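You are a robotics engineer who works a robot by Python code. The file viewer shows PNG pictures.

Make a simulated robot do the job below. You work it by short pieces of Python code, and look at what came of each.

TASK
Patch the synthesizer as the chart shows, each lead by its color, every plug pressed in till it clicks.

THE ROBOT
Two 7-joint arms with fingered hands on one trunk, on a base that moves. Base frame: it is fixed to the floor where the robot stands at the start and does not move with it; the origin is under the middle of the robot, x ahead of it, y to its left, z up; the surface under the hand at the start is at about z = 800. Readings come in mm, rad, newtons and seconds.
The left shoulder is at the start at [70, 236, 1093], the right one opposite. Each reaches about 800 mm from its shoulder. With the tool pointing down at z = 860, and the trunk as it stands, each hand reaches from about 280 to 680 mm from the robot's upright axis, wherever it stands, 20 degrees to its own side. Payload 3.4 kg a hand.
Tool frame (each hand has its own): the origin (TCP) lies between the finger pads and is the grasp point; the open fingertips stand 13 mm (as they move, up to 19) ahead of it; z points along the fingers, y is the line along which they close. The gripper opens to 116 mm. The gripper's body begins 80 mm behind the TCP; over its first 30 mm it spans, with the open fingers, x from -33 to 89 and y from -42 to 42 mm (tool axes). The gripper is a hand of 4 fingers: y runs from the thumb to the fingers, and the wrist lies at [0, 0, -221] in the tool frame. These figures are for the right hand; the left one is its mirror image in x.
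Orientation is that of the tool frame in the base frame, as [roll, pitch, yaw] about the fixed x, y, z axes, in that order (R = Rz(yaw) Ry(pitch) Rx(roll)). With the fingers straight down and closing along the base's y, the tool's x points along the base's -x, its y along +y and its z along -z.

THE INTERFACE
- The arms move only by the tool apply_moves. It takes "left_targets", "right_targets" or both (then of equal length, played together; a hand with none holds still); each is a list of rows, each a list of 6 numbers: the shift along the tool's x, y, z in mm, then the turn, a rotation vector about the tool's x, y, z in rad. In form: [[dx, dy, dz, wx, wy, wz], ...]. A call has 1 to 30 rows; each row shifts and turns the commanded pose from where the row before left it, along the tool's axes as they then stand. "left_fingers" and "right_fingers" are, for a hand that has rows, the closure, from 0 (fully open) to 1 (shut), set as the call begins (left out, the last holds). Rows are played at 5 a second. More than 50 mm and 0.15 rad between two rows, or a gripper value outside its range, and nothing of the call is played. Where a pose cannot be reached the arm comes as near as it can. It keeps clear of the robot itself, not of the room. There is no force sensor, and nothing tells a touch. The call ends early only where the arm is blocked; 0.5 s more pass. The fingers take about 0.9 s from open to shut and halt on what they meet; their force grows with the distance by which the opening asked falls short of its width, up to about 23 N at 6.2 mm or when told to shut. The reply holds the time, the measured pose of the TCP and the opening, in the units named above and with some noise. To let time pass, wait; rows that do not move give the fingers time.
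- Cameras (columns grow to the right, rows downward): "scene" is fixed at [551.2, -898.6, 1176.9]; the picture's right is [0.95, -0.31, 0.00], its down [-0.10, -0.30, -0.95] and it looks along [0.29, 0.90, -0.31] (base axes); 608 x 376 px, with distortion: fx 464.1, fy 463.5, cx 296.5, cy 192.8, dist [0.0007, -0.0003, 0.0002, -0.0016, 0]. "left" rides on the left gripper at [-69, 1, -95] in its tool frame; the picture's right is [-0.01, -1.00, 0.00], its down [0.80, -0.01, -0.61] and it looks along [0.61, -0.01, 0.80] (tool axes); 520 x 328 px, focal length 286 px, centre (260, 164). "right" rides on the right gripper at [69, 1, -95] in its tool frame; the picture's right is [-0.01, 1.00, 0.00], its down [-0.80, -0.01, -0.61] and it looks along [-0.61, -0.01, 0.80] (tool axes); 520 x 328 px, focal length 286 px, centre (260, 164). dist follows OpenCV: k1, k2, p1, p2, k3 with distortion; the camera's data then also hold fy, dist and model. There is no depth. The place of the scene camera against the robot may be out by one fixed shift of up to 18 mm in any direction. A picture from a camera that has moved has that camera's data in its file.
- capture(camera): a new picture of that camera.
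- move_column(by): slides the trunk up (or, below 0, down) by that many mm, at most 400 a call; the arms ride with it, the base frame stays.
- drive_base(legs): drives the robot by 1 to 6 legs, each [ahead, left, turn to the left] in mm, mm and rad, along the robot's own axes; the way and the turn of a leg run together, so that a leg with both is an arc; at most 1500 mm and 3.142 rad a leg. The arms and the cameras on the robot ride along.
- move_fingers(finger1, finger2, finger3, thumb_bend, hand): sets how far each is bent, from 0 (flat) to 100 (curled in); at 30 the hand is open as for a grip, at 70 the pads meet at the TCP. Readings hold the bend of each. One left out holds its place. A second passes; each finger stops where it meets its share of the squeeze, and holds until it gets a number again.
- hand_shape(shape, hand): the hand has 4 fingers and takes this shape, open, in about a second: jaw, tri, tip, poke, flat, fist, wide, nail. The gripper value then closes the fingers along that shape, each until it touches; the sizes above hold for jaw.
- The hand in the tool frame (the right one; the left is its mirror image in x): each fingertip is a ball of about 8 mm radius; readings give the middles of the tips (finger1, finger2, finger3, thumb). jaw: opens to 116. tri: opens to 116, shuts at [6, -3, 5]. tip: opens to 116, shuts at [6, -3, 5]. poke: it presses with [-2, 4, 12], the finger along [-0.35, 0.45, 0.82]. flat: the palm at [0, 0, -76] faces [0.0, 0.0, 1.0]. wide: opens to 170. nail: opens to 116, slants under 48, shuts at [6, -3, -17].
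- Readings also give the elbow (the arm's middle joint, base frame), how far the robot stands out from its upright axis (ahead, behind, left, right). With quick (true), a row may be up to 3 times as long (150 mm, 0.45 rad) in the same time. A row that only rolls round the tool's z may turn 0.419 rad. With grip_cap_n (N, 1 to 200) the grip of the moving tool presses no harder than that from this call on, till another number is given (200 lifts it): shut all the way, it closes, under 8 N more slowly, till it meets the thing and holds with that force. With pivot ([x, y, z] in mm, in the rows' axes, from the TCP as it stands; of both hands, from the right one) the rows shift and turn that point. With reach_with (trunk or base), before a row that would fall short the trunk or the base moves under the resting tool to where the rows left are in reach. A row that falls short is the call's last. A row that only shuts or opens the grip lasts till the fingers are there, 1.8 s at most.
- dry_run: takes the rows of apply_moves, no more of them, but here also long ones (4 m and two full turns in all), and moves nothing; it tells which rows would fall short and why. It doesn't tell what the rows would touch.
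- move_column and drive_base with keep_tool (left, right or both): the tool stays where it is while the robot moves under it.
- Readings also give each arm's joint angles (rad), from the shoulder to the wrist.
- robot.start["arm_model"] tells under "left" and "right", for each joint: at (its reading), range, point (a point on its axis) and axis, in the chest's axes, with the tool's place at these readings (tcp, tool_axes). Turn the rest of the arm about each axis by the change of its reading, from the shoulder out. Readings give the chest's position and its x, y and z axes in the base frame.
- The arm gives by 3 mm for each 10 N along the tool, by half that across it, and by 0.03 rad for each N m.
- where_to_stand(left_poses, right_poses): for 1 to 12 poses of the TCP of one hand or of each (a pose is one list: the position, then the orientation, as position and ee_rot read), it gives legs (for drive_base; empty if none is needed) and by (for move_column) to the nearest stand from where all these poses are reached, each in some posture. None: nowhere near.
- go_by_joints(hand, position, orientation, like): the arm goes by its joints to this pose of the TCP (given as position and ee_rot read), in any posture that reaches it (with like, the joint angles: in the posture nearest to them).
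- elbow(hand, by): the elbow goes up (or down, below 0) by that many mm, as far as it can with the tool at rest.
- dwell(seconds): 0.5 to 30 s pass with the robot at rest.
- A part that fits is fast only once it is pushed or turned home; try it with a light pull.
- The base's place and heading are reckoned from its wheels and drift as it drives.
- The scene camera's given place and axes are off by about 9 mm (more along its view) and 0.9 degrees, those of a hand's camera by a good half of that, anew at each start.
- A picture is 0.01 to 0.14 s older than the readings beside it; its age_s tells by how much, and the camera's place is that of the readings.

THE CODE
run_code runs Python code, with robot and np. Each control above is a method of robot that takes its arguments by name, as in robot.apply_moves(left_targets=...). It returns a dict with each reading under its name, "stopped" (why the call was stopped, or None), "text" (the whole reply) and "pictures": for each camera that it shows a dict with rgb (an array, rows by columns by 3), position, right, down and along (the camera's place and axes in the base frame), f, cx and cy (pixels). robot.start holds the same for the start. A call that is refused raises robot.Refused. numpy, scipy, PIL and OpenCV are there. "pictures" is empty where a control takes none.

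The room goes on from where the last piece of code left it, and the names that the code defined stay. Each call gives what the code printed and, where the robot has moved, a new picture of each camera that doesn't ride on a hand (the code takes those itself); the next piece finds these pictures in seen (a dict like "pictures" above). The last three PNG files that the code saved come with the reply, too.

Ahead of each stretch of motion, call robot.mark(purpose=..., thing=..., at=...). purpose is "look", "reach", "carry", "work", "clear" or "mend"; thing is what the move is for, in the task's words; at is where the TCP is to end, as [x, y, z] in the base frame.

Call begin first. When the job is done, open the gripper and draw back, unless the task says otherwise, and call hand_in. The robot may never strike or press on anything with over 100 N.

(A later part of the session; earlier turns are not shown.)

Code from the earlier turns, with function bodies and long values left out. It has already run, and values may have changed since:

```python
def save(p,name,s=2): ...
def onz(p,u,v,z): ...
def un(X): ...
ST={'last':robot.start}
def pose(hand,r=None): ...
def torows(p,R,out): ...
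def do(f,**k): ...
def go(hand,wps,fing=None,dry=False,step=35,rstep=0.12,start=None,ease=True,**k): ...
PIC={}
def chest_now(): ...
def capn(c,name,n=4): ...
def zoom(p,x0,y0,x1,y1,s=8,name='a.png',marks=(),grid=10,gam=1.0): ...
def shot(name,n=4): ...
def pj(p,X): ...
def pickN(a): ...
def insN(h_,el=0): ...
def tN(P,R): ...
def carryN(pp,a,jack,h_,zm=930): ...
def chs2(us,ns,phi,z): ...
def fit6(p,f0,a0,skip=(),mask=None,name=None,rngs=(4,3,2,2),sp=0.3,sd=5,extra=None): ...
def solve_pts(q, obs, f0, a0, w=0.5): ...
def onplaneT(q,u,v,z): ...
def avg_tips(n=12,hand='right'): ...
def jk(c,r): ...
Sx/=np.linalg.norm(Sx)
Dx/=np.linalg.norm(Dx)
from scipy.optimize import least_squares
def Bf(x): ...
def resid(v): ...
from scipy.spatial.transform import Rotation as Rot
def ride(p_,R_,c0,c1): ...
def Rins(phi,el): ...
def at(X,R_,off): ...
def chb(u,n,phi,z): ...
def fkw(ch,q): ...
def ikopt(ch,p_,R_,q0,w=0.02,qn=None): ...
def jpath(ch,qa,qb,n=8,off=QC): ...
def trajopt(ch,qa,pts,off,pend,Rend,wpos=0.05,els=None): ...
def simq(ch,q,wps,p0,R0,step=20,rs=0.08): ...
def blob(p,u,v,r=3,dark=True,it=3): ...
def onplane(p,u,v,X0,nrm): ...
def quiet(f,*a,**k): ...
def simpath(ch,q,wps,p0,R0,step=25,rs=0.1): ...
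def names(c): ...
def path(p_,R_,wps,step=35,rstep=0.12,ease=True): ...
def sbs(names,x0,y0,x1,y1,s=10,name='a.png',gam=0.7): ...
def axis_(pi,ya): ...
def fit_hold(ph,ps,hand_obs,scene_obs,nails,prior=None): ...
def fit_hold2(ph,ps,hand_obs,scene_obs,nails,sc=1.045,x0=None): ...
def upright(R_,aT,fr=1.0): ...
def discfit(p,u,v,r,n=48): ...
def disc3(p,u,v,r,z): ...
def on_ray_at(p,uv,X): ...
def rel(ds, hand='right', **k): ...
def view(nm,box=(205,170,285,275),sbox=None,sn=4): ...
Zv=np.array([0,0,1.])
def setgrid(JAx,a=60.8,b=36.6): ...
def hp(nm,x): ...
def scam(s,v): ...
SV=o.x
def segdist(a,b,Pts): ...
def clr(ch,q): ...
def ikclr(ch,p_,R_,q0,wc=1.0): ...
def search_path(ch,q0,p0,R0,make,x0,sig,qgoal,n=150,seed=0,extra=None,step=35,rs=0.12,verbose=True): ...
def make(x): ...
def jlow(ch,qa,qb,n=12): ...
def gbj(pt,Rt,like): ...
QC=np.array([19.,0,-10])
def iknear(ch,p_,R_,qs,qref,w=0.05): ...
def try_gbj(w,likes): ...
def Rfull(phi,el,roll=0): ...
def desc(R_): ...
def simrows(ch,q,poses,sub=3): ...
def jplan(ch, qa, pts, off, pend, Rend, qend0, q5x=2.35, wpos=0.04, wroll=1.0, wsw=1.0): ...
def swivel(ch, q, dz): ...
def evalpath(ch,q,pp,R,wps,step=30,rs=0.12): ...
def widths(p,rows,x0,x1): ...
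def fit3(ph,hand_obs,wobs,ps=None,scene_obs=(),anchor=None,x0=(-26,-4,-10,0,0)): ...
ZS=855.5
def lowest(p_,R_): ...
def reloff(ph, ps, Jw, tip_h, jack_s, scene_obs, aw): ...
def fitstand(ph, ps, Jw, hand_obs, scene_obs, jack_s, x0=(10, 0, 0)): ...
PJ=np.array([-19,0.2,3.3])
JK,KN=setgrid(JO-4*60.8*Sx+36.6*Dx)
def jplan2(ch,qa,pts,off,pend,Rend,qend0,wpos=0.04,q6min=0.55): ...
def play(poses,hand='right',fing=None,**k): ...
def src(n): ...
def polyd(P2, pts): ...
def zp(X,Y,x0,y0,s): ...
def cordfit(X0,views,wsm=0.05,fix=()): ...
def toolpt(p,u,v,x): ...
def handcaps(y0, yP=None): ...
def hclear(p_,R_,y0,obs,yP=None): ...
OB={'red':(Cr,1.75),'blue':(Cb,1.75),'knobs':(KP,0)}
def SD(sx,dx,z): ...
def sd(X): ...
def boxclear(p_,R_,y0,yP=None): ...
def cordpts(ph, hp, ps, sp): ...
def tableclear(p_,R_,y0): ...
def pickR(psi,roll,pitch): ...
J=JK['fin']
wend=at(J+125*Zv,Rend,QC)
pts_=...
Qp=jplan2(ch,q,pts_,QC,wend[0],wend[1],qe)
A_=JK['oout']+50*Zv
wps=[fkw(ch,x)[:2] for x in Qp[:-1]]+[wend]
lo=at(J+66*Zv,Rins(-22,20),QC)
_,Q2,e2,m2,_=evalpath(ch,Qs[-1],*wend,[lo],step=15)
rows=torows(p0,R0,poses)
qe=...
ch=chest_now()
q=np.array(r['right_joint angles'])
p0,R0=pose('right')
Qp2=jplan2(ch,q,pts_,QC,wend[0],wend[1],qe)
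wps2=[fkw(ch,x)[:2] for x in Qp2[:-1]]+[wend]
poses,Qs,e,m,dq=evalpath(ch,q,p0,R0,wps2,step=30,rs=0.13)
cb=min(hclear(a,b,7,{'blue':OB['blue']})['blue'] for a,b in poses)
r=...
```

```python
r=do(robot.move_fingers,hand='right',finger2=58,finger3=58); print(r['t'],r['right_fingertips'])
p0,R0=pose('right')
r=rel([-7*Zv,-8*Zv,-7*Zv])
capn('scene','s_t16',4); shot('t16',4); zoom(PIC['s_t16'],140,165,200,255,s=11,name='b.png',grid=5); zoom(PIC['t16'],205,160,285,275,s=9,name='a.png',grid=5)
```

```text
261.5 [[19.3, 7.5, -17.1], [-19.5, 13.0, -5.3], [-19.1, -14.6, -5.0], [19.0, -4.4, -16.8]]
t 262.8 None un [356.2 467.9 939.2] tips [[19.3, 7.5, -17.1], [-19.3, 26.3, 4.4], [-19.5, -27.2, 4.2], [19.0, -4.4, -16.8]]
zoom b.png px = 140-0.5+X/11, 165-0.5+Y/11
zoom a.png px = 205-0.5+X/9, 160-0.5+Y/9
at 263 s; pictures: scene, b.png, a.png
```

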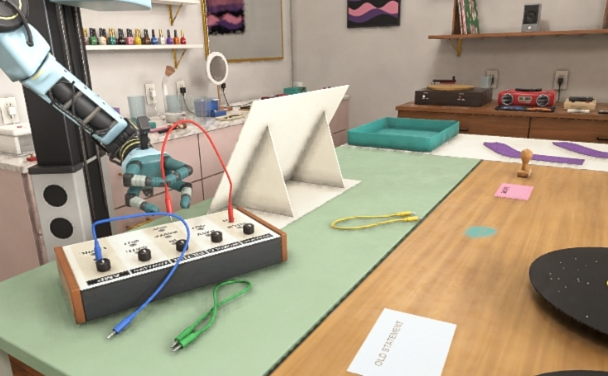

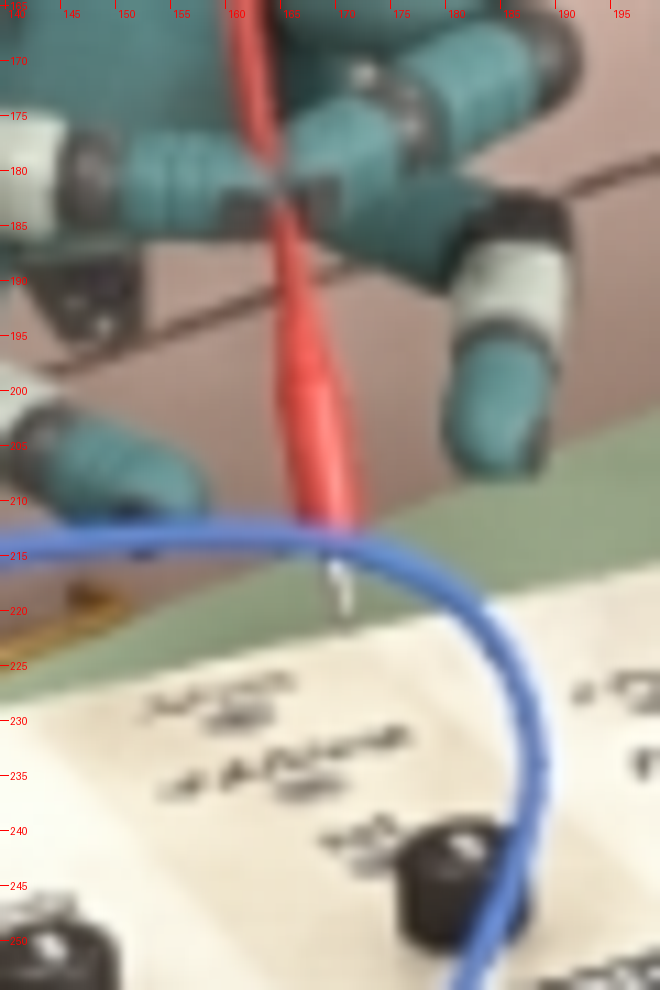

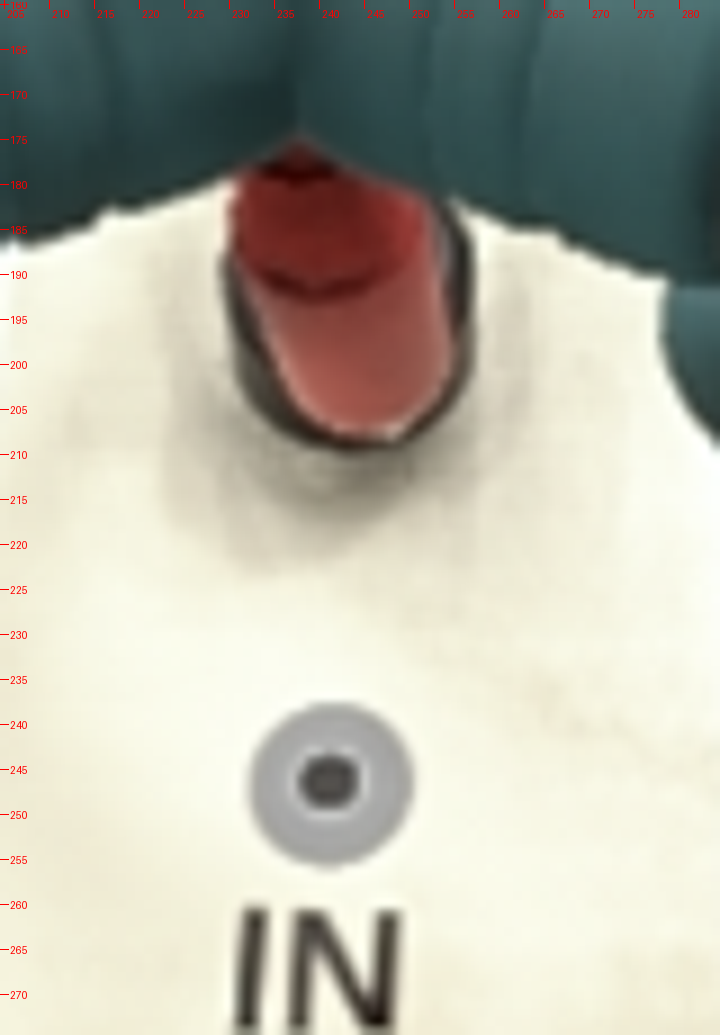

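```python
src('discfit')
h=PIC['t16']; s=scam(PIC['s_t16'],SV)
Jw,dia,n_,sd_=disc3(h,241.3,246.7,9.1,ZS); print(un(Jw).round(1),dia,n_,sd_,un(JK['fin']).round(1))
h15=PIC['t15']; Jw15,dia15,n_,sd_=disc3(h15,242.3,258,8.2,ZS); print(un(Jw15).round(1),dia15,n_,sd_)
Js,d2,n_,sd_=disc3(h15,239.3,314.8,9.5,ZS); print(un(Js).round(1),d2,np.linalg.norm(Js-Jw15))
Jg,d2,n_,sd_=disc3(h15,145.5,312.5,9.5,ZS); print(un(Jg).round(1),d2,np.linalg.norm(Jg-Js))
zh=lambda X,Y:np.array(zp(X,Y,205,160,9)); zs=lambda X,Y:np.array(zp(X,Y,140,165,11))
sh,aT=fit3(h,[(0,zh(329,211),0.8),(24,zh(367,360),0.8)],[(0,22.8,0.5),(24,19.7,0.5)],ps=s,scene_obs=[(0,zs(314,378),0.5),(38,zs(345,619),0.5),(12,zs(324,455),0.6)],anchor=[(Jw-36.6*Dx,zs(310,787),0.4)],x0=(-10,0,0,0.5,0))
```

```text
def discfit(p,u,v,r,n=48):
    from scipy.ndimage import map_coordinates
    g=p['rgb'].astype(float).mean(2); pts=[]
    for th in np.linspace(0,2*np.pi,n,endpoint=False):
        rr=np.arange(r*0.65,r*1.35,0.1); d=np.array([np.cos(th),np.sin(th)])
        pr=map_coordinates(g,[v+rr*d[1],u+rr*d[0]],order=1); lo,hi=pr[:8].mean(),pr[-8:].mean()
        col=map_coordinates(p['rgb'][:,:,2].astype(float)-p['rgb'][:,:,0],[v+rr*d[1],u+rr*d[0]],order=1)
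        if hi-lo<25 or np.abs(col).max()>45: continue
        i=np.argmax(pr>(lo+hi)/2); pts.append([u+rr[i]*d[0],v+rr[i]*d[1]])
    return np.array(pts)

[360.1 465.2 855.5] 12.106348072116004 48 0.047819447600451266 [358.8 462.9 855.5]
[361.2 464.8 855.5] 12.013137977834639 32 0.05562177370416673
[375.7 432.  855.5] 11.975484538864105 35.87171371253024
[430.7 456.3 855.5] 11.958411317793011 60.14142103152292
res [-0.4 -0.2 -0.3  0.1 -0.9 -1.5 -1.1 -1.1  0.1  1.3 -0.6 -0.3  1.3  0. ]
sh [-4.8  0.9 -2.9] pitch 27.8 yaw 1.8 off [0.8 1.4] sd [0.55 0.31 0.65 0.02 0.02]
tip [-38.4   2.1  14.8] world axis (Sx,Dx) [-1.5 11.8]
at 263 s; pictures: none, as the robot has not moved
```

```python
p0,R0=pose('right')
aT2=axis_(np.radians(30.0),np.radians(1.8)); sh2=sh+np.array([0.3,0,0.5])
R1=upright(R0,aT2); w=at(Jw+10*Zv,R1,sh2+38*aT2); print(desc(R1),hclear(*w,7,OB,yP=27))
r=go('right',[w],step=10,rstep=0.08)
capn('scene','s_t17',4); shot('t17',4); zoom(PIC['s_t17'],140,175,200,255,s=12,name='b.png',grid=5); zoom(PIC['t17'],205,150,285,265,s=9,name='a.png',grid=5)
```

```text
[-21.13  29.98   2.08] {'red': (np.float64(18.2), 'Q-p'), 'blue': (np.float64(26.6), 'Q+n'), 'knobs': (np.float64(47.4), 'P+n')}
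t 264.3 stopped None base [459.0, 373.7, -0.29] chest [459.6, 377.7, 1419.6]
right p [ 575.5 -138.2  904.9] un [360.28 469.58 904.9 ] gap 0.0 q [-0.473, 0.909, -0.698, 1.731, 2.438, 1.353, 0.817] elb un [ 235.47  248.84 1249.7 ]
 err [ 0.83  0.53 -1.31] [-0.22 -0.22 -0.09]
zoom b.png px = 140-0.5+X/12, 175-0.5+Y/12
zoom a.png px = 205-0.5+X/9, 150-0.5+Y/9
at 264 s; pictures: scene, b.png, a.png
```

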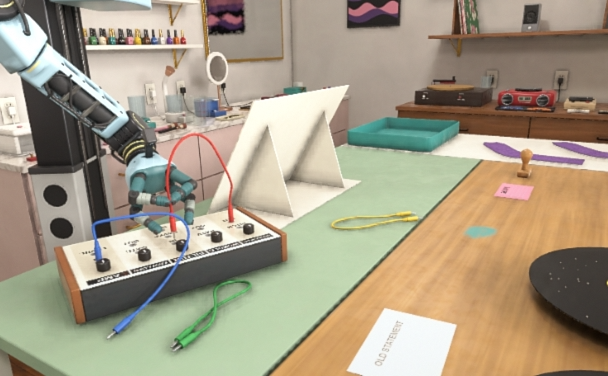

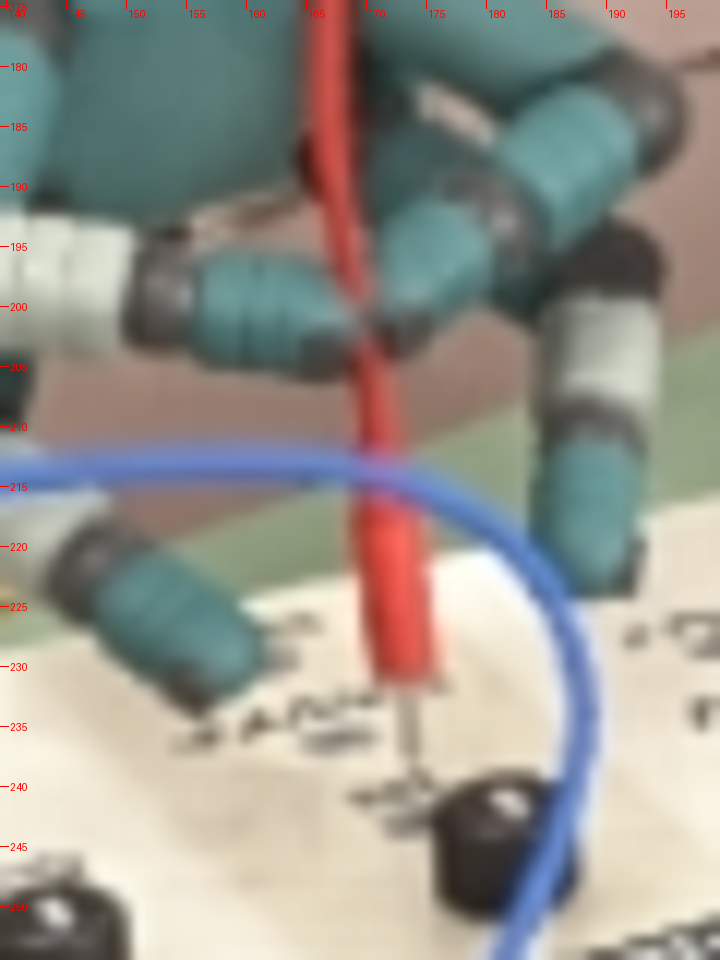

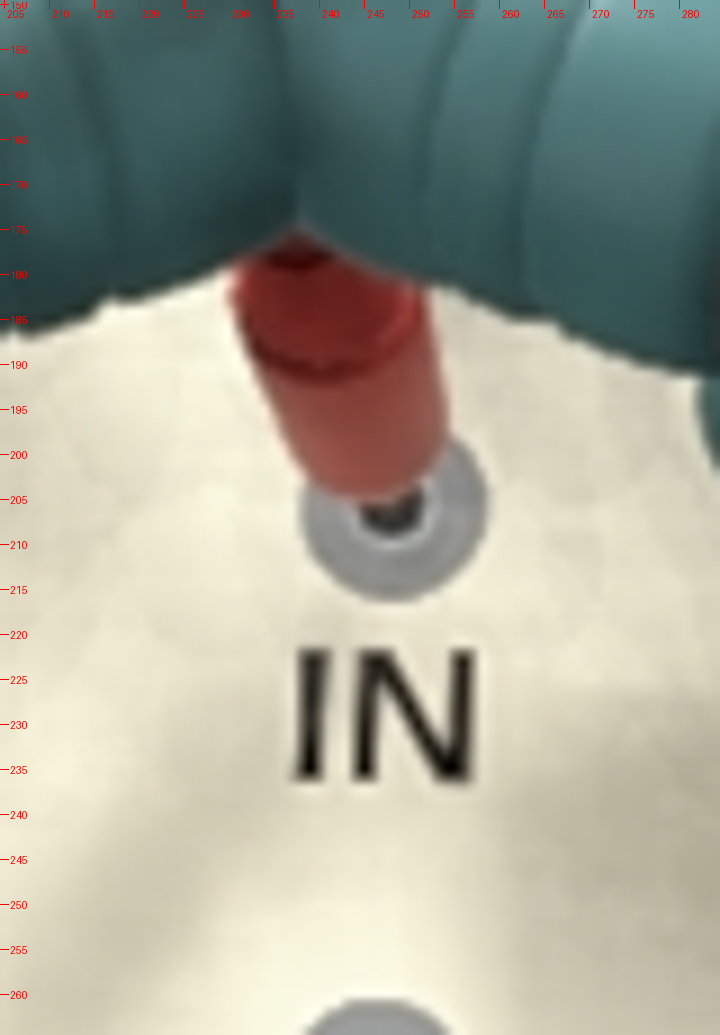

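```python
from scipy.spatial import ConvexHull
from scipy.ndimage import map_coordinates
def chroma(p,col):
    a=p['rgb'].astype(float); r_,g_,b_=a[...,0],a[...,1],a[...,2]; s_=a.sum(2)+30
    return {'red':(r_-g_),'green':(g_-(r_+b_)/2),'blue':(b_-r_),'yellow':((r_+g_)/2-b_)}[col]
def circ(c,a_,r,n=40):
    e1=np.cross(a_,[0.3,0.9,0.1]); e1/=np.linalg.norm(e1); e2=np.cross(a_,e1); t=np.linspace(0,2*np.pi,n,endpoint=False)
    return c+r*(np.cos(t)[:,None]*e1+np.sin(t)[:,None]*e2)
def hullpoly(P2):
    H=ConvexHull(P2); return P2[np.r_[H.vertices,H.vertices[0]]]
def edgepts(p,col,poly,keep,w=2.5,n=60):
    # sub-pixel edges along the outward normals of poly
    L=np.r_[0,np.cumsum(np.linalg.norm(np.diff(poly,axis=0),axis=1))]; c=poly.mean(0); out=[]; A=p['rgb'].astype(float)
    for s_ in np.linspace(0,L[-1],n,endpoint=False):
        x=np.array([np.interp(s_,L,poly[:,k]) for k in (0,1)]); x2=np.array([np.interp(s_+0.3,L,poly[:,k]) for k in (0,1)])
        t=x2-x; t/=np.linalg.norm(t)+1e-9; nn=np.array([t[1],-t[0]]); nn*=np.sign(nn@(x-c))
        if not keep(x): continue
        rr=np.arange(-w,w+.01,0.1); pr=np.stack([map_coordinates(A[...,k],[x[1]+rr*nn[1],x[0]+rr*nn[0]],order=1) for k in range(3)],1)
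        ci,co=pr[:5].mean(0),pr[-5:].mean(0); d=co-ci
        if np.linalg.norm(d)<35: continue
        f=(pr-ci)@d/(d@d); i=np.argmax(f>0.5); out.append(x+rr[i]*nn)
    return np.array(out)
def fitsil(ph,col,sh0,a0,keep,ps=None,scene_obs=(),anchor=(),rimpts=(),hand_obs=(),prior=None,show='a.png',box=(205,150,285,265)):
    t_,R_=ph['t'],ph['R']; B_=lambda x:t_+np.asarray(x,float)@R_.T
    v=np.r_[sh0,np.arctan2(a0[2],-a0[0]),np.arcsin(a0[1]),0,0]
    def hull(v):
        a_=axis_(v[3],v[4]); return hullpoly(pj(ph,B_(np.vstack([circ(v[:3],a_,4.75),circ(v[:3]+24*a_,a_,4.75)]))))
    for it in range(3):
        E=edgepts(ph,col,hull(v),keep,w=3.0 if it==0 else 2.2)
        def f(v):
            a_=axis_(v[3],v[4]); e=list(polyd(hull(v),E)/0.6)
            if len(rimpts):
                c=pj(ph,B_(circ(v[:3],a_,4.75))); e+=list(polyd(np.vstack([c,c[:1]]),np.array(rimpts))/0.5)
            for L_,uv,sd_ in hand_obs: e+=list((pj(ph,B_(v[:3]+L_*a_))-uv)/sd_)
            if ps is not None:
                for L_,uv,sd_ in scene_obs: e+=list((pj(ps,B_(v[:3]+L_*a_))+v[5:7]-uv)/sd_)
                for X_,uv,sd_ in anchor: e+=list((pj(ps,X_)+v[5:7]-uv)/sd_)
            else: e+=list(v[5:7])
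            if prior is not None: e+=list((v[:3]-prior[0])/prior[1])
            return np.array(e)
        o=least_squares(f,v,loss='soft_l1'); v=o.x
    a_=axis_(v[3],v[4]); nE=len(E)
    print('edge rms %.2f n %d'%(np.std(o.fun[:nE])*0.6,nE),'other',o.fun[nE:].round(1))
    print('sh',v[:3].round(1),'pitch %.1f yaw %.1f'%(np.degrees(v[3]),np.degrees(v[4])),'off',v[5:].round(1),'tip',(v[:3]+38*a_).round(1),'world axis (Sx,Dx)',np.degrees([R_@a_@Sx,R_@a_@Dx]).round(1))
    if show:
        zoom(ph,*box,s=9,name=show,grid=5,marks=[(x[0],x[1],(0,255,255)) for x in hull(v)[::2]]+[(x[0],x[1],(255,255,0)) for x in E[::2]]+[tuple(pj(ph,B_(v[:3]+38*a_)))])
    return v[:3],a_
h=PIC['t17']; s=scam(PIC['s_t17'],SV)
zh=lambda X,Y:np.array(zp(X,Y,205,150,9)); zs=lambda X,Y:np.array(zp(X,Y,140,175,12))
Jh=onz(h,*zh(394,509),ZS); print('jack by centre',un(Jh).round(1),'earlier',un(Jw).round(1))
sh,aT=fitsil(h,'red',sh2,aT2,lambda x:x[1]>184,ps=s,scene_obs=[(24,zs(404,680),0.4),(38,zs(412,768),0.6),(10,zs(393,590),0.8)],anchor=[(Jh-36.6*Dx,zs(340,741),0.4)],rimpts=[zh(262,364),zh(290,379),zh(322,385),zh(365,375),zh(400,352)])
tipw=h['t']+h['R']@(sh+38*aT); print('tip - jack (Sx,Dx,z)',np.array([(tipw-Jh)@Sx,(tipw-Jh)@Dx,(tipw-Jh)[2]]).round(1))
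```

```text
jack by centre [360.3 465.3 855.5] earlier [360.1 465.2 855.5]
edge rms 0.30 n 36 other [-0.3 -0.2 -0.2  0.2 -0.   0.1  0.2  0.6  1.  -0.  -0.4 -0.4 -0.5]
sh [-5.3  0.9 -1.5] pitch 30.6 yaw 1.7 off [0.2 1.4] tip [-38.    2.   17.9] world axis (Sx,Dx) [0.4 0.9]
zoom a.png px = 205-0.5+X/9, 150-0.5+Y/9
tip - jack (Sx,Dx,z) [0.2 0.1 7.3]
at 264 s; pictures: a.png
```

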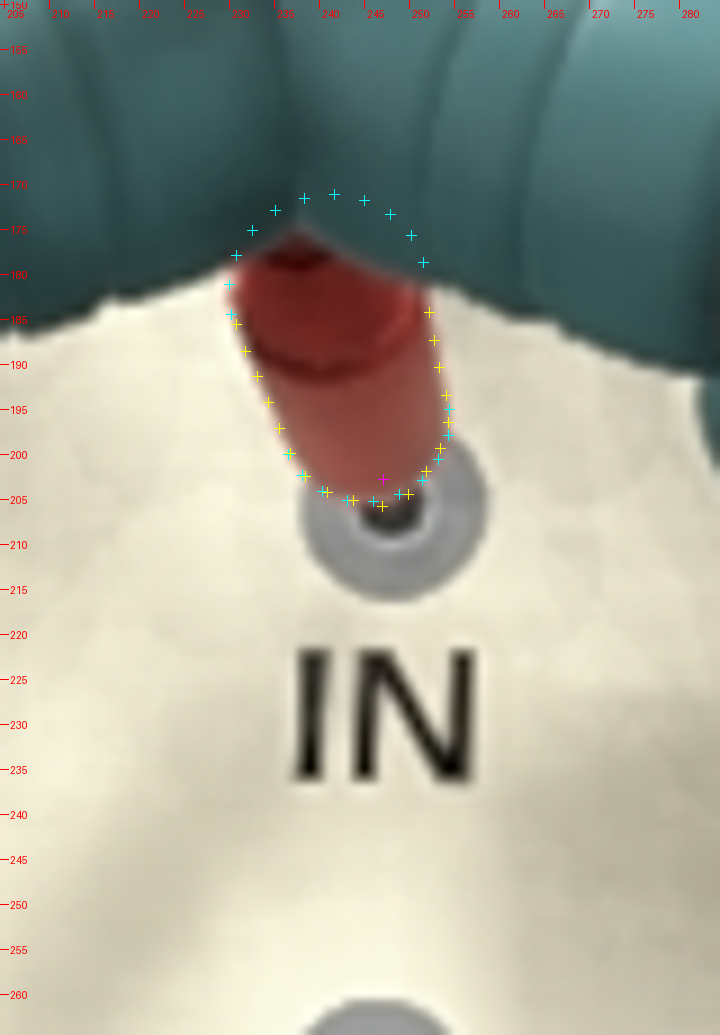

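```python
robot.mark(purpose='work',thing='red plug into FILTER IN',at=[float(x) for x in pose('right')[0]-21*Zv])
r=rel([-4*Zv-0.2*Sx,-3.5*Zv,-3*Zv,-2.5*Zv])
capn('scene','s_t18',4); shot('t18',4); zoom(PIC['s_t18'],140,175,200,255,s=12,name='b.png',grid=5); zoom(PIC['t18'],205,150,285,265,s=9,name='a.png',grid=5)
```

```text
t 265.5 None un [359.4 467.5 892.9] tips [[19.3, 7.5, -17.1], [-18.7, 27.7, 5.6], [-18.6, -27.5, 4.8], [19.0, -4.4, -16.8]]
zoom b.png px = 140-0.5+X/12, 175-0.5+Y/12
zoom a.png px = 205-0.5+X/9, 150-0.5+Y/9
at 265 s; pictures: scene, b.png, a.png
```

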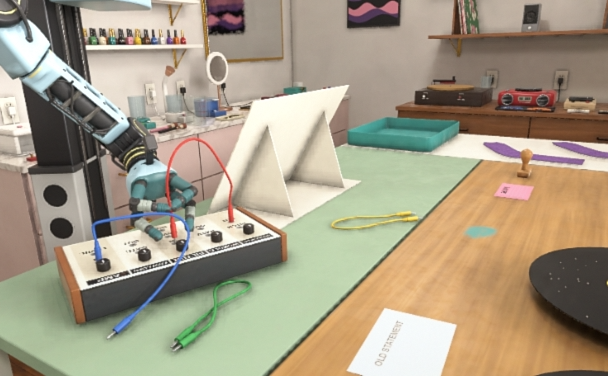

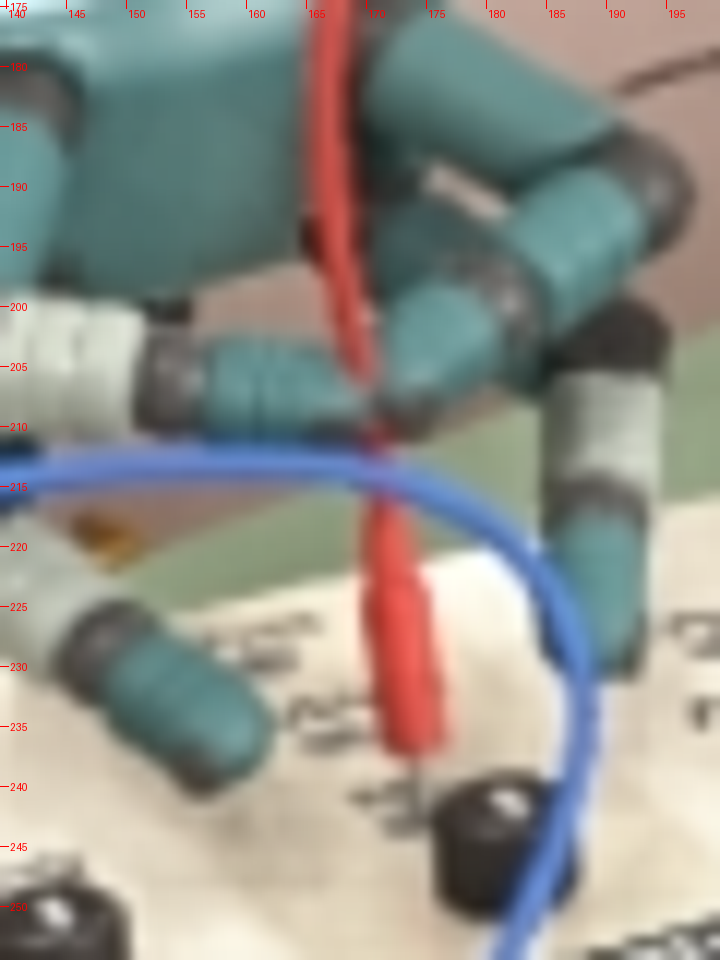

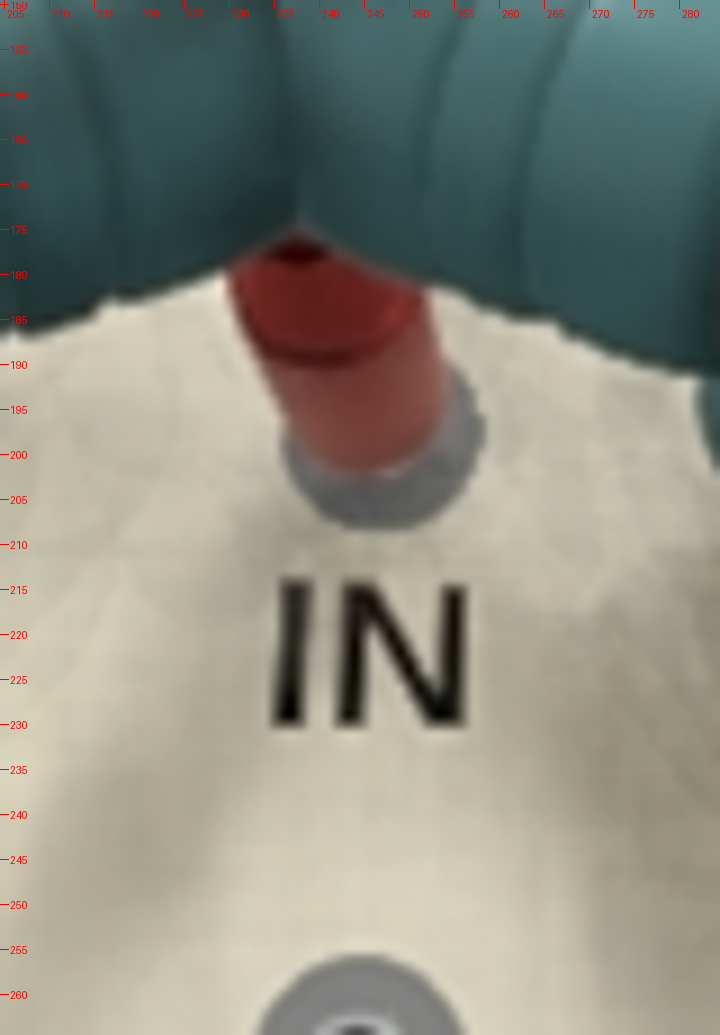

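```python
h=PIC['t18']; s=scam(PIC['s_t18'],SV)
Jh=onz(h,*zh(383,432),ZS); print('jack by centre',un(Jh).round(1))
sh,aT=fitsil(h,'red',sh,aT,lambda x:x[1]>183,ps=s,scene_obs=[(24,zs(414,750),0.4),(0,zs(396,575),0.6),(12,zs(405,665),0.6)],anchor=[(Jh-36.6*Dx,zs(340,741),0.4)],rimpts=[zh(262,348),zh(290,363),zh(322,368),zh(365,358),zh(400,335)])
tipw=h['t']+h['R']@(sh+38*aT); print('tip - jack (Sx,Dx,z)',np.array([(tipw-Jh)@Sx,(tipw-Jh)@Dx,(tipw-Jh)[2]]).round(1))
```

```text
jack by centre [359.2 465.4 855.5]
edge rms 0.54 n 35 other [-0.1 -0.1 -0.1  0.2  0.  -1.5 -0.5  0.4  2.2 -0.3  0.7  1.3 -0.7]
sh [-5.1  0.9 -0.8] pitch 24.2 yaw 3.4 off [1.3 1.1] tip [-39.7   3.2  14.8] world axis (Sx,Dx) [-1.8 -5.4]
zoom a.png px = 205-0.5+X/9, 150-0.5+Y/9
tip - jack (Sx,Dx,z) [-1.1 -5.4 -3.9]
at 265 s; pictures: a.png
```

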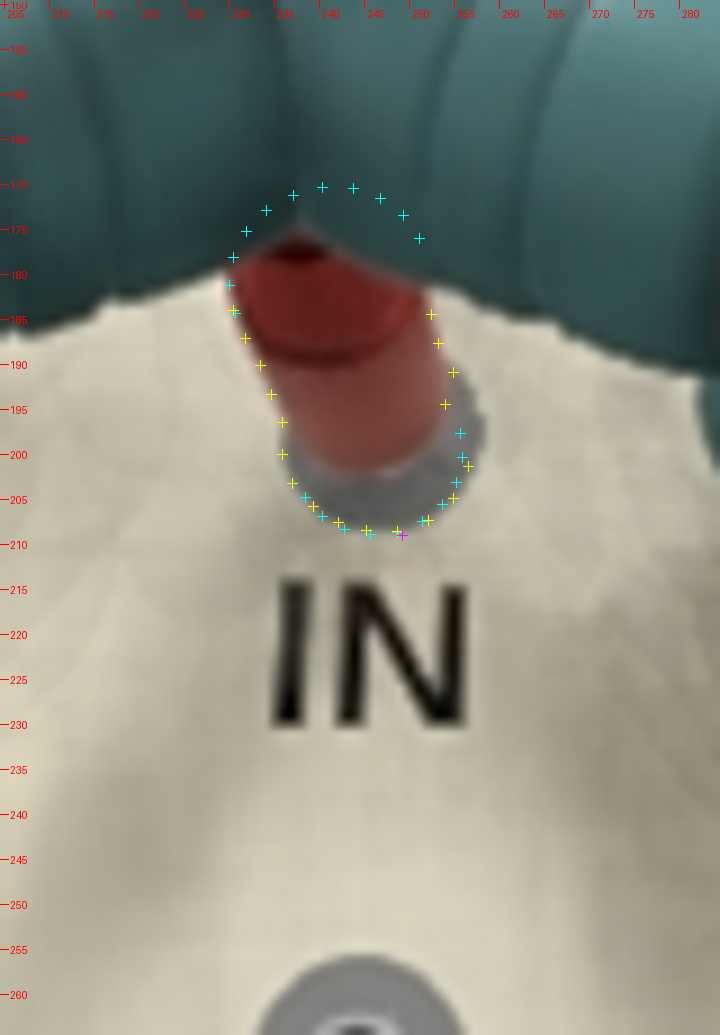

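```python
def edgepts(p,col,poly,keep,w=2.5,n=60):
    L=np.r_[0,np.cumsum(np.linalg.norm(np.diff(poly,axis=0),axis=1))]; c=poly.mean(0); out=[]; A=chroma(p,col)
    for s_ in np.linspace(0,L[-1],n,endpoint=False):
        x=np.array([np.interp(s_,L,poly[:,k]) for k in (0,1)]); x2=np.array([np.interp(s_+0.3,L,poly[:,k]) for k in (0,1)])
        t=x2-x; t/=np.linalg.norm(t)+1e-9; nn=np.array([t[1],-t[0]]); nn*=np.sign(nn@(x-c))
        if not keep(x): continue
        rr=np.arange(-w,w+.01,0.1); pr=map_coordinates(A,[x[1]+rr*nn[1],x[0]+rr*nn[0]],order=1)
        ci,co=pr[:5].mean(),pr[-5:].mean()
        if ci-co<18: continue
        i=np.argmax(pr<(ci+co)/2); out.append(x+rr[i]*nn)
    return np.array(out)
sh,aT=fitsil(h,'red',np.array([-5.3,0.9,-1.0]),axis_(np.radians(33),0.03),lambda x:x[1]>183,ps=s,scene_obs=[(24,zs(414,750),0.4),(0,zs(396,575),0.6),(12,zs(405,665),0.6)],anchor=[(Jh-36.6*Dx,zs(340,741),0.4)],rimpts=[zh(262,348),zh(290,363),zh(322,368),zh(365,358),zh(400,335)])
tipw=h['t']+h['R']@(sh+38*aT); print('tip - jack (Sx,Dx,z)',np.array([(tipw-Jh)@Sx,(tipw-Jh)@Dx,(tipw-Jh)[2]]).round(1))
```

```text
edge rms 0.14 n 33 other [-0.2 -0.2 -0.1  0.2 -0.1  0.2 -0.3 -0.5  1.3 -0.2  0.3  0.3 -0.5]
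sh [-4.2  0.9 -1.4] pitch 32.6 yaw 1.7 off [0.9 1.2] tip [-36.2   2.   19.1] world axis (Sx,Dx) [0.4 2.8]
zoom a.png px = 205-0.5+X/9, 150-0.5+Y/9
tip - jack (Sx,Dx,z) [ 0.2 -0.  -3. ]
at 265 s; pictures: a.png
```

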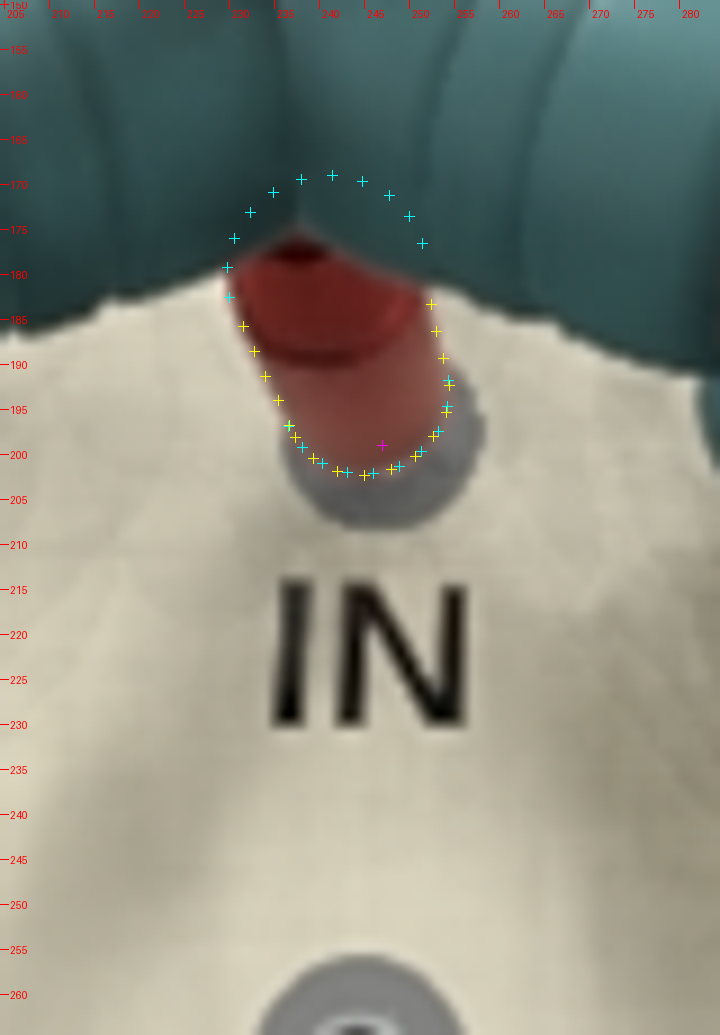

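```python
p0,R0=pose('right'); Qw=p0+R0@np.array([19,0,-13.]); hz=R0[:,2].copy(); hz[2]=0; hz/=np.linalg.norm(hz)
rv=R0[:,1]*np.radians(3.0)
R1=Rot.from_rotvec(rv).as_matrix()@R0; print(desc(R0),desc(R1))
if desc(R1)[1]>desc(R0)[1]: rv=-rv; R1=Rot.from_rotvec(rv).as_matrix()@R0
p1=Qw+1.5*hz+R0[:,1]*0.6-R1@np.array([19,0,-13.])
PJw=p1+R1@PJ; print('PJ - jack',np.array([(PJw-Jh)@Sx,(PJw-Jh)@Dx,(PJw-Jh)[2]]).round(1))
r=rel([(p1-p0,rv)])
r=do(robot.move_fingers,hand='right',finger2=76,finger3=76); print(r['t'],r['right_fingertips'],r['right_bend'])
capn('scene','s_t19',3); shot('t19',3); zoom(PIC['s_t19'],140,175,200,255,s=12,name='b.png',grid=5); zoom(PIC['t19'],205,150,285,265,s=9,name='a.png',grid=5)
```

```text
[-21.14  29.71   2.25] [-21.27  26.71   2.18]
PJ - jack [ 0.8 -1.  19.1]
t 266.2 None un [358.6 471.3 892.1] tips [[19.3, 7.5, -17.1], [-18.7, 27.7, 5.6], [-18.6, -27.5, 4.8], [19.0, -4.4, -16.8]]
267.1 [[19.3, 7.5, -17.1], [-18.7, 10.5, 1.9], [-19.3, -10.4, 2.4], [19.0, -4.4, -16.8]] [76.0, 69.0, 70.0, 57.0]
zoom b.png px = 140-0.5+X/12, 175-0.5+Y/12
zoom a.png px = 205-0.5+X/9, 150-0.5+Y/9
at 267 s; pictures: scene, b.png, a.png
```

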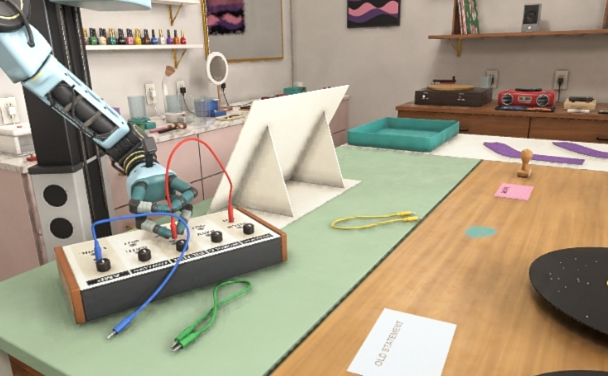

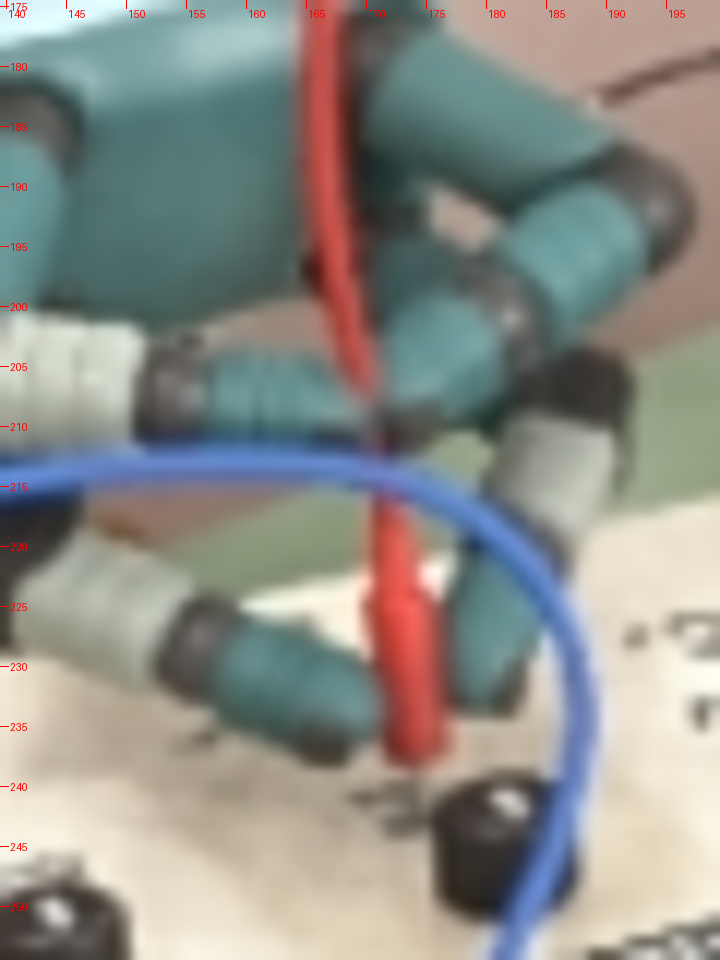

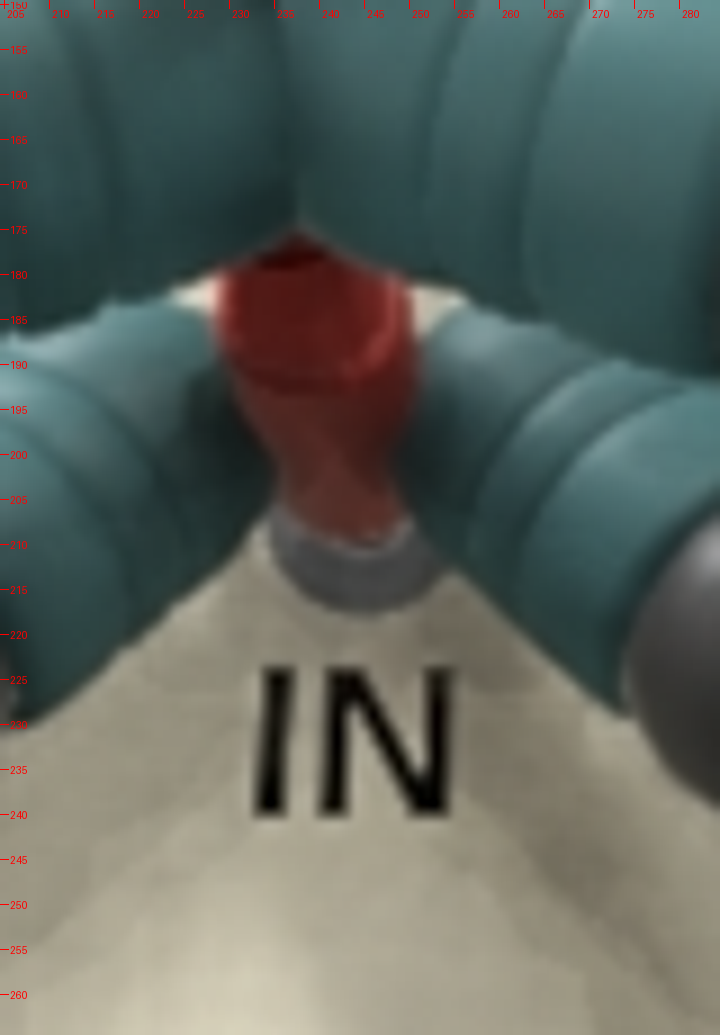

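```python
r=rel([-3*Zv,-3*Zv,-3*Zv,-2*Zv])
capn('scene','s_t20',4); shot('t20',4); zoom(PIC['s_t20'],140,175,200,255,s=12,name='b.png',grid=5); zoom(PIC['t20'],205,150,285,265,s=9,name='a.png',grid=5)
```

```text
t 268.4 None un [358.4 471.  883.5] tips [[19.3, 7.5, -17.1], [-18.7, 10.5, 1.9], [-19.3, -10.4, 2.4], [19.0, -4.4, -16.8]]
zoom b.png px = 140-0.5+X/12, 175-0.5+Y/12
zoom a.png px = 205-0.5+X/9, 150-0.5+Y/9
at 268 s; pictures: scene, b.png, a.png
```

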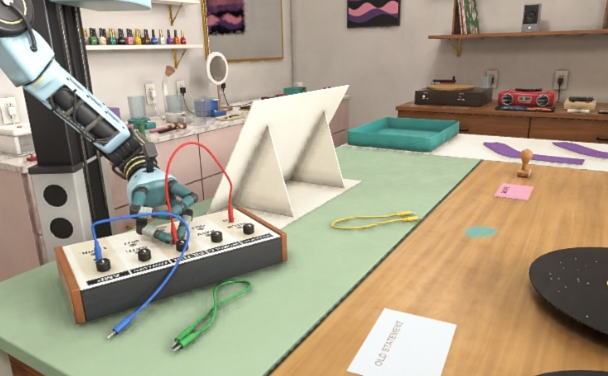

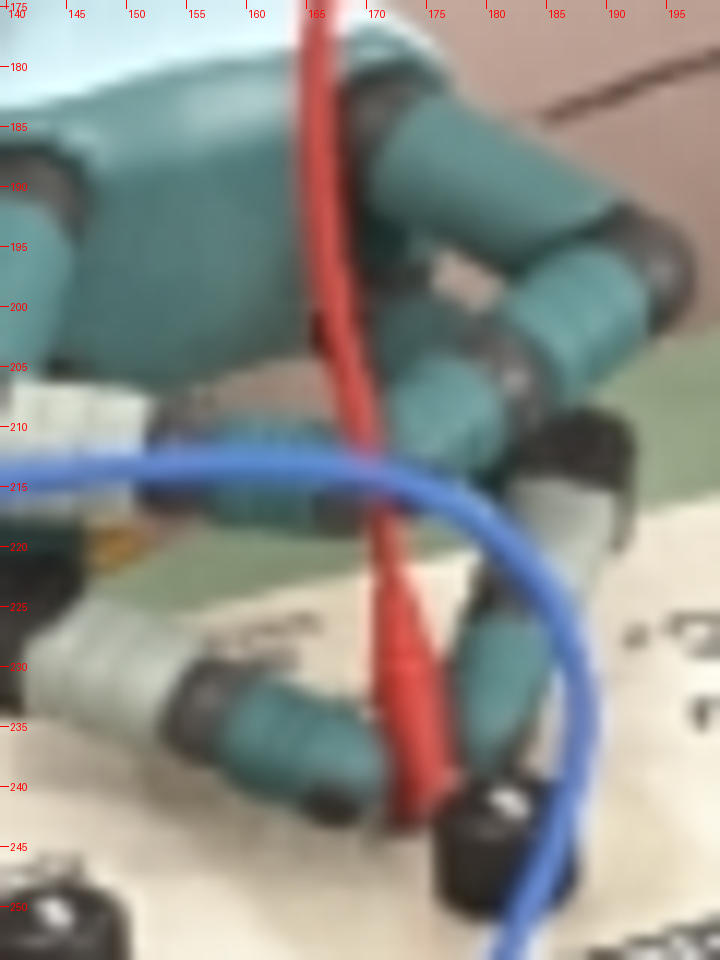

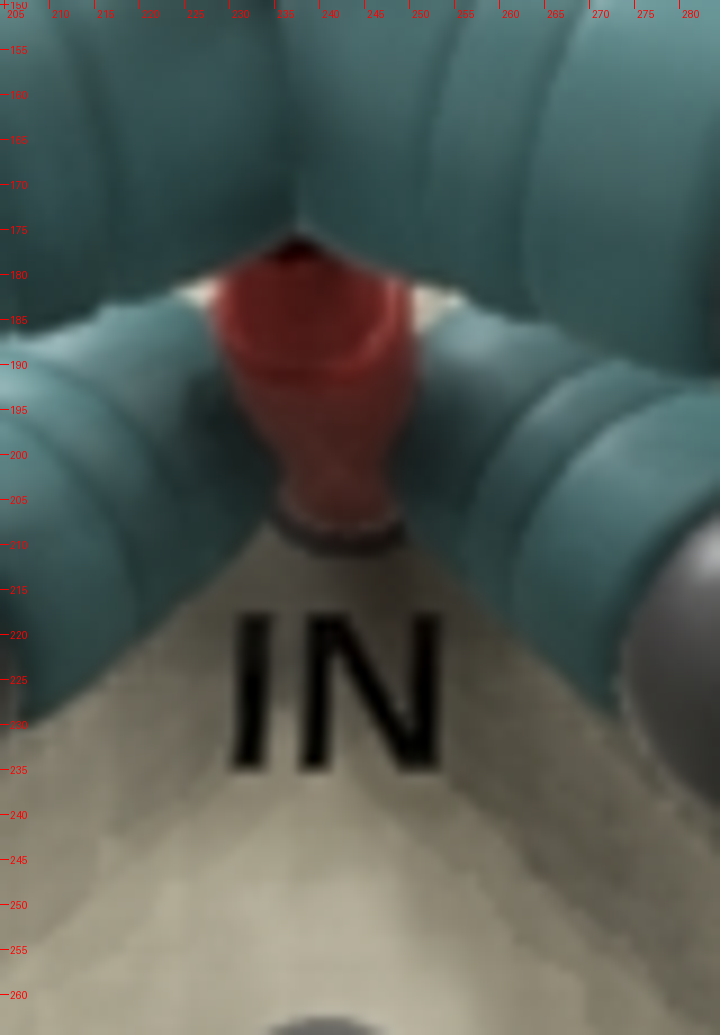

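```python
r=rel([-1.5*Zv])
shot('t21',3)
r=rel([2.5*Zv,2.5*Zv])
capn('scene','s_t22',4); shot('t22',3); sbs(['t20','t21','t22'],215,165,270,240,s=8,name='a.png',gam=0.6); sbs(['s_t20','s_t22'],160,210,190,250,s=16,name='b.png',gam=0.9)
```

```text
t 269.0 None un [358.6 471.5 881.7] tips [[19.3, 7.5, -17.1], [-18.7, 10.5, 1.9], [-19.3, -10.4, 2.4], [19.0, -4.4, -16.8]]
t 269.7 None un [358.8 471.3 883.8] tips [[19.3, 7.5, -17.1], [-18.7, 10.5, 1.9], [-19.3, -10.4, 2.4], [19.0, -4.4, -16.8]]
at 270 s; pictures: scene, a.png, b.png
```

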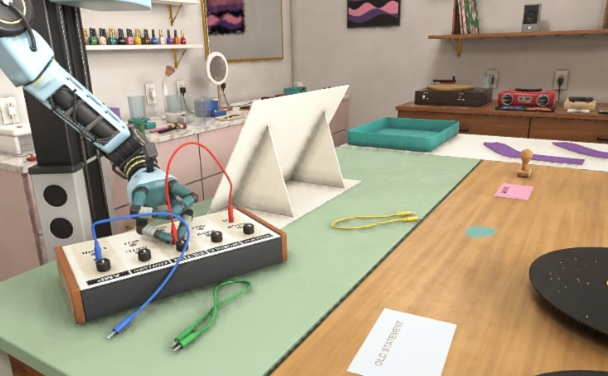

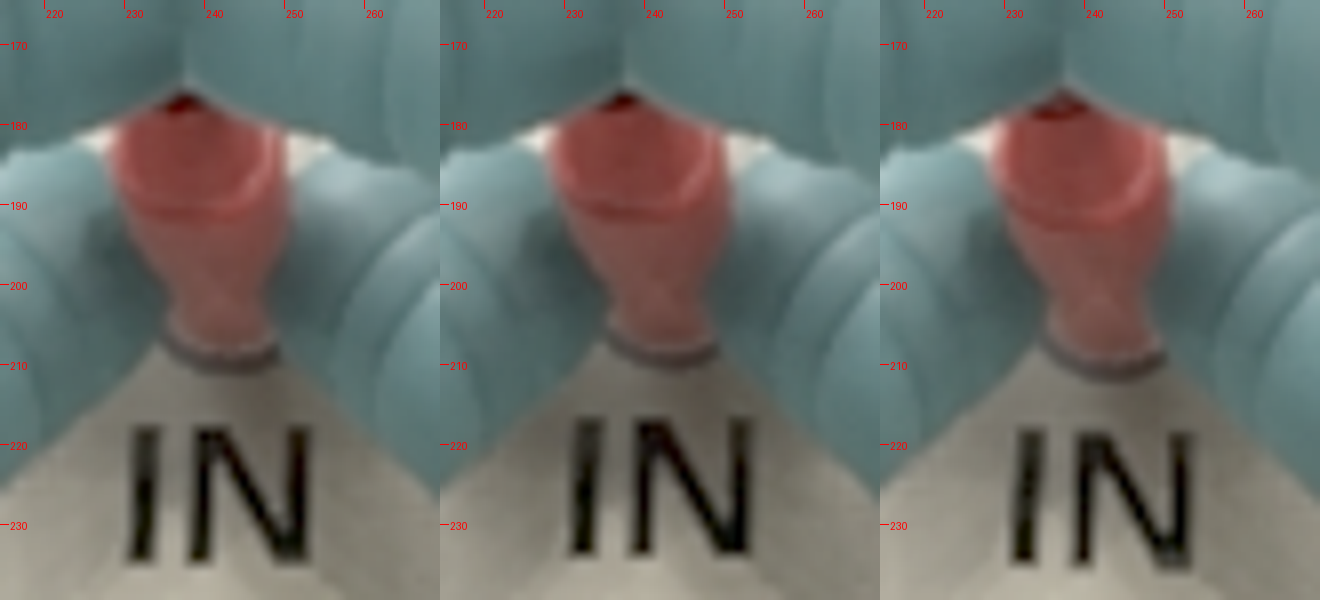

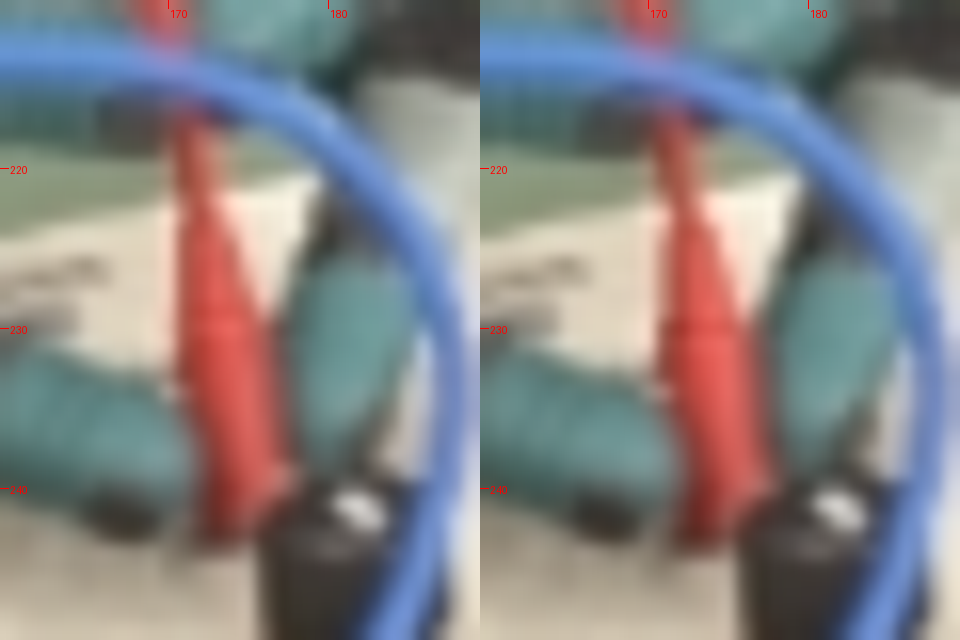

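```python
p0,R0=pose('right'); hz=R0[:,2].copy(); hz[2]=0; hz/=np.linalg.norm(hz)
robot.mark(purpose='clear',thing='red lead',at=[float(x) for x in p0-45*hz+45*Zv])
r=do(robot.apply_moves,right_targets=[[0]*6],right_fingers=0.7); print(r['right_fingertips'])
r=go('right',[(p0-18*hz+8*Zv,R0),(p0-45*hz+45*Zv,R0)],step=18)
capn('scene','s_t23',4); shot('t23',3); save(PIC['t23'],'a.png',2); zoom(PIC['s_t23'],60,110,300,360,s=4,name='b.png')
zoom(PIC['t4'],30,0,230,135,s=6,name='c.png')
```

```text
[[19.5, 25.9, -16.2], [-19.1, 25.5, -17.8], [-19.4, -25.8, -17.4], [19.0, -24.2, -17.2]]
t 272.4 stopped None base [459.0, 373.7, -0.29] chest [459.3, 378.1, 1421.0]
right p [561.3 -97.2 927.6] un [375.04 428.78 927.6 ] gap 33.8 q [-0.536, 0.876, -0.737, 1.84, 2.337, 1.508, 0.806] elb un [ 233.04  235.16 1242.3 ]
 err [-0.27  0.48 -1.2 ] [-0.09 -0.1  -0.13]
zoom b.png px = 60-0.5+X/4, 110-0.5+Y/4
zoom c.png px = 30-0.5+X/6, 0-0.5+Y/6
at 272 s; pictures: scene, a.png, b.png, c.png
```

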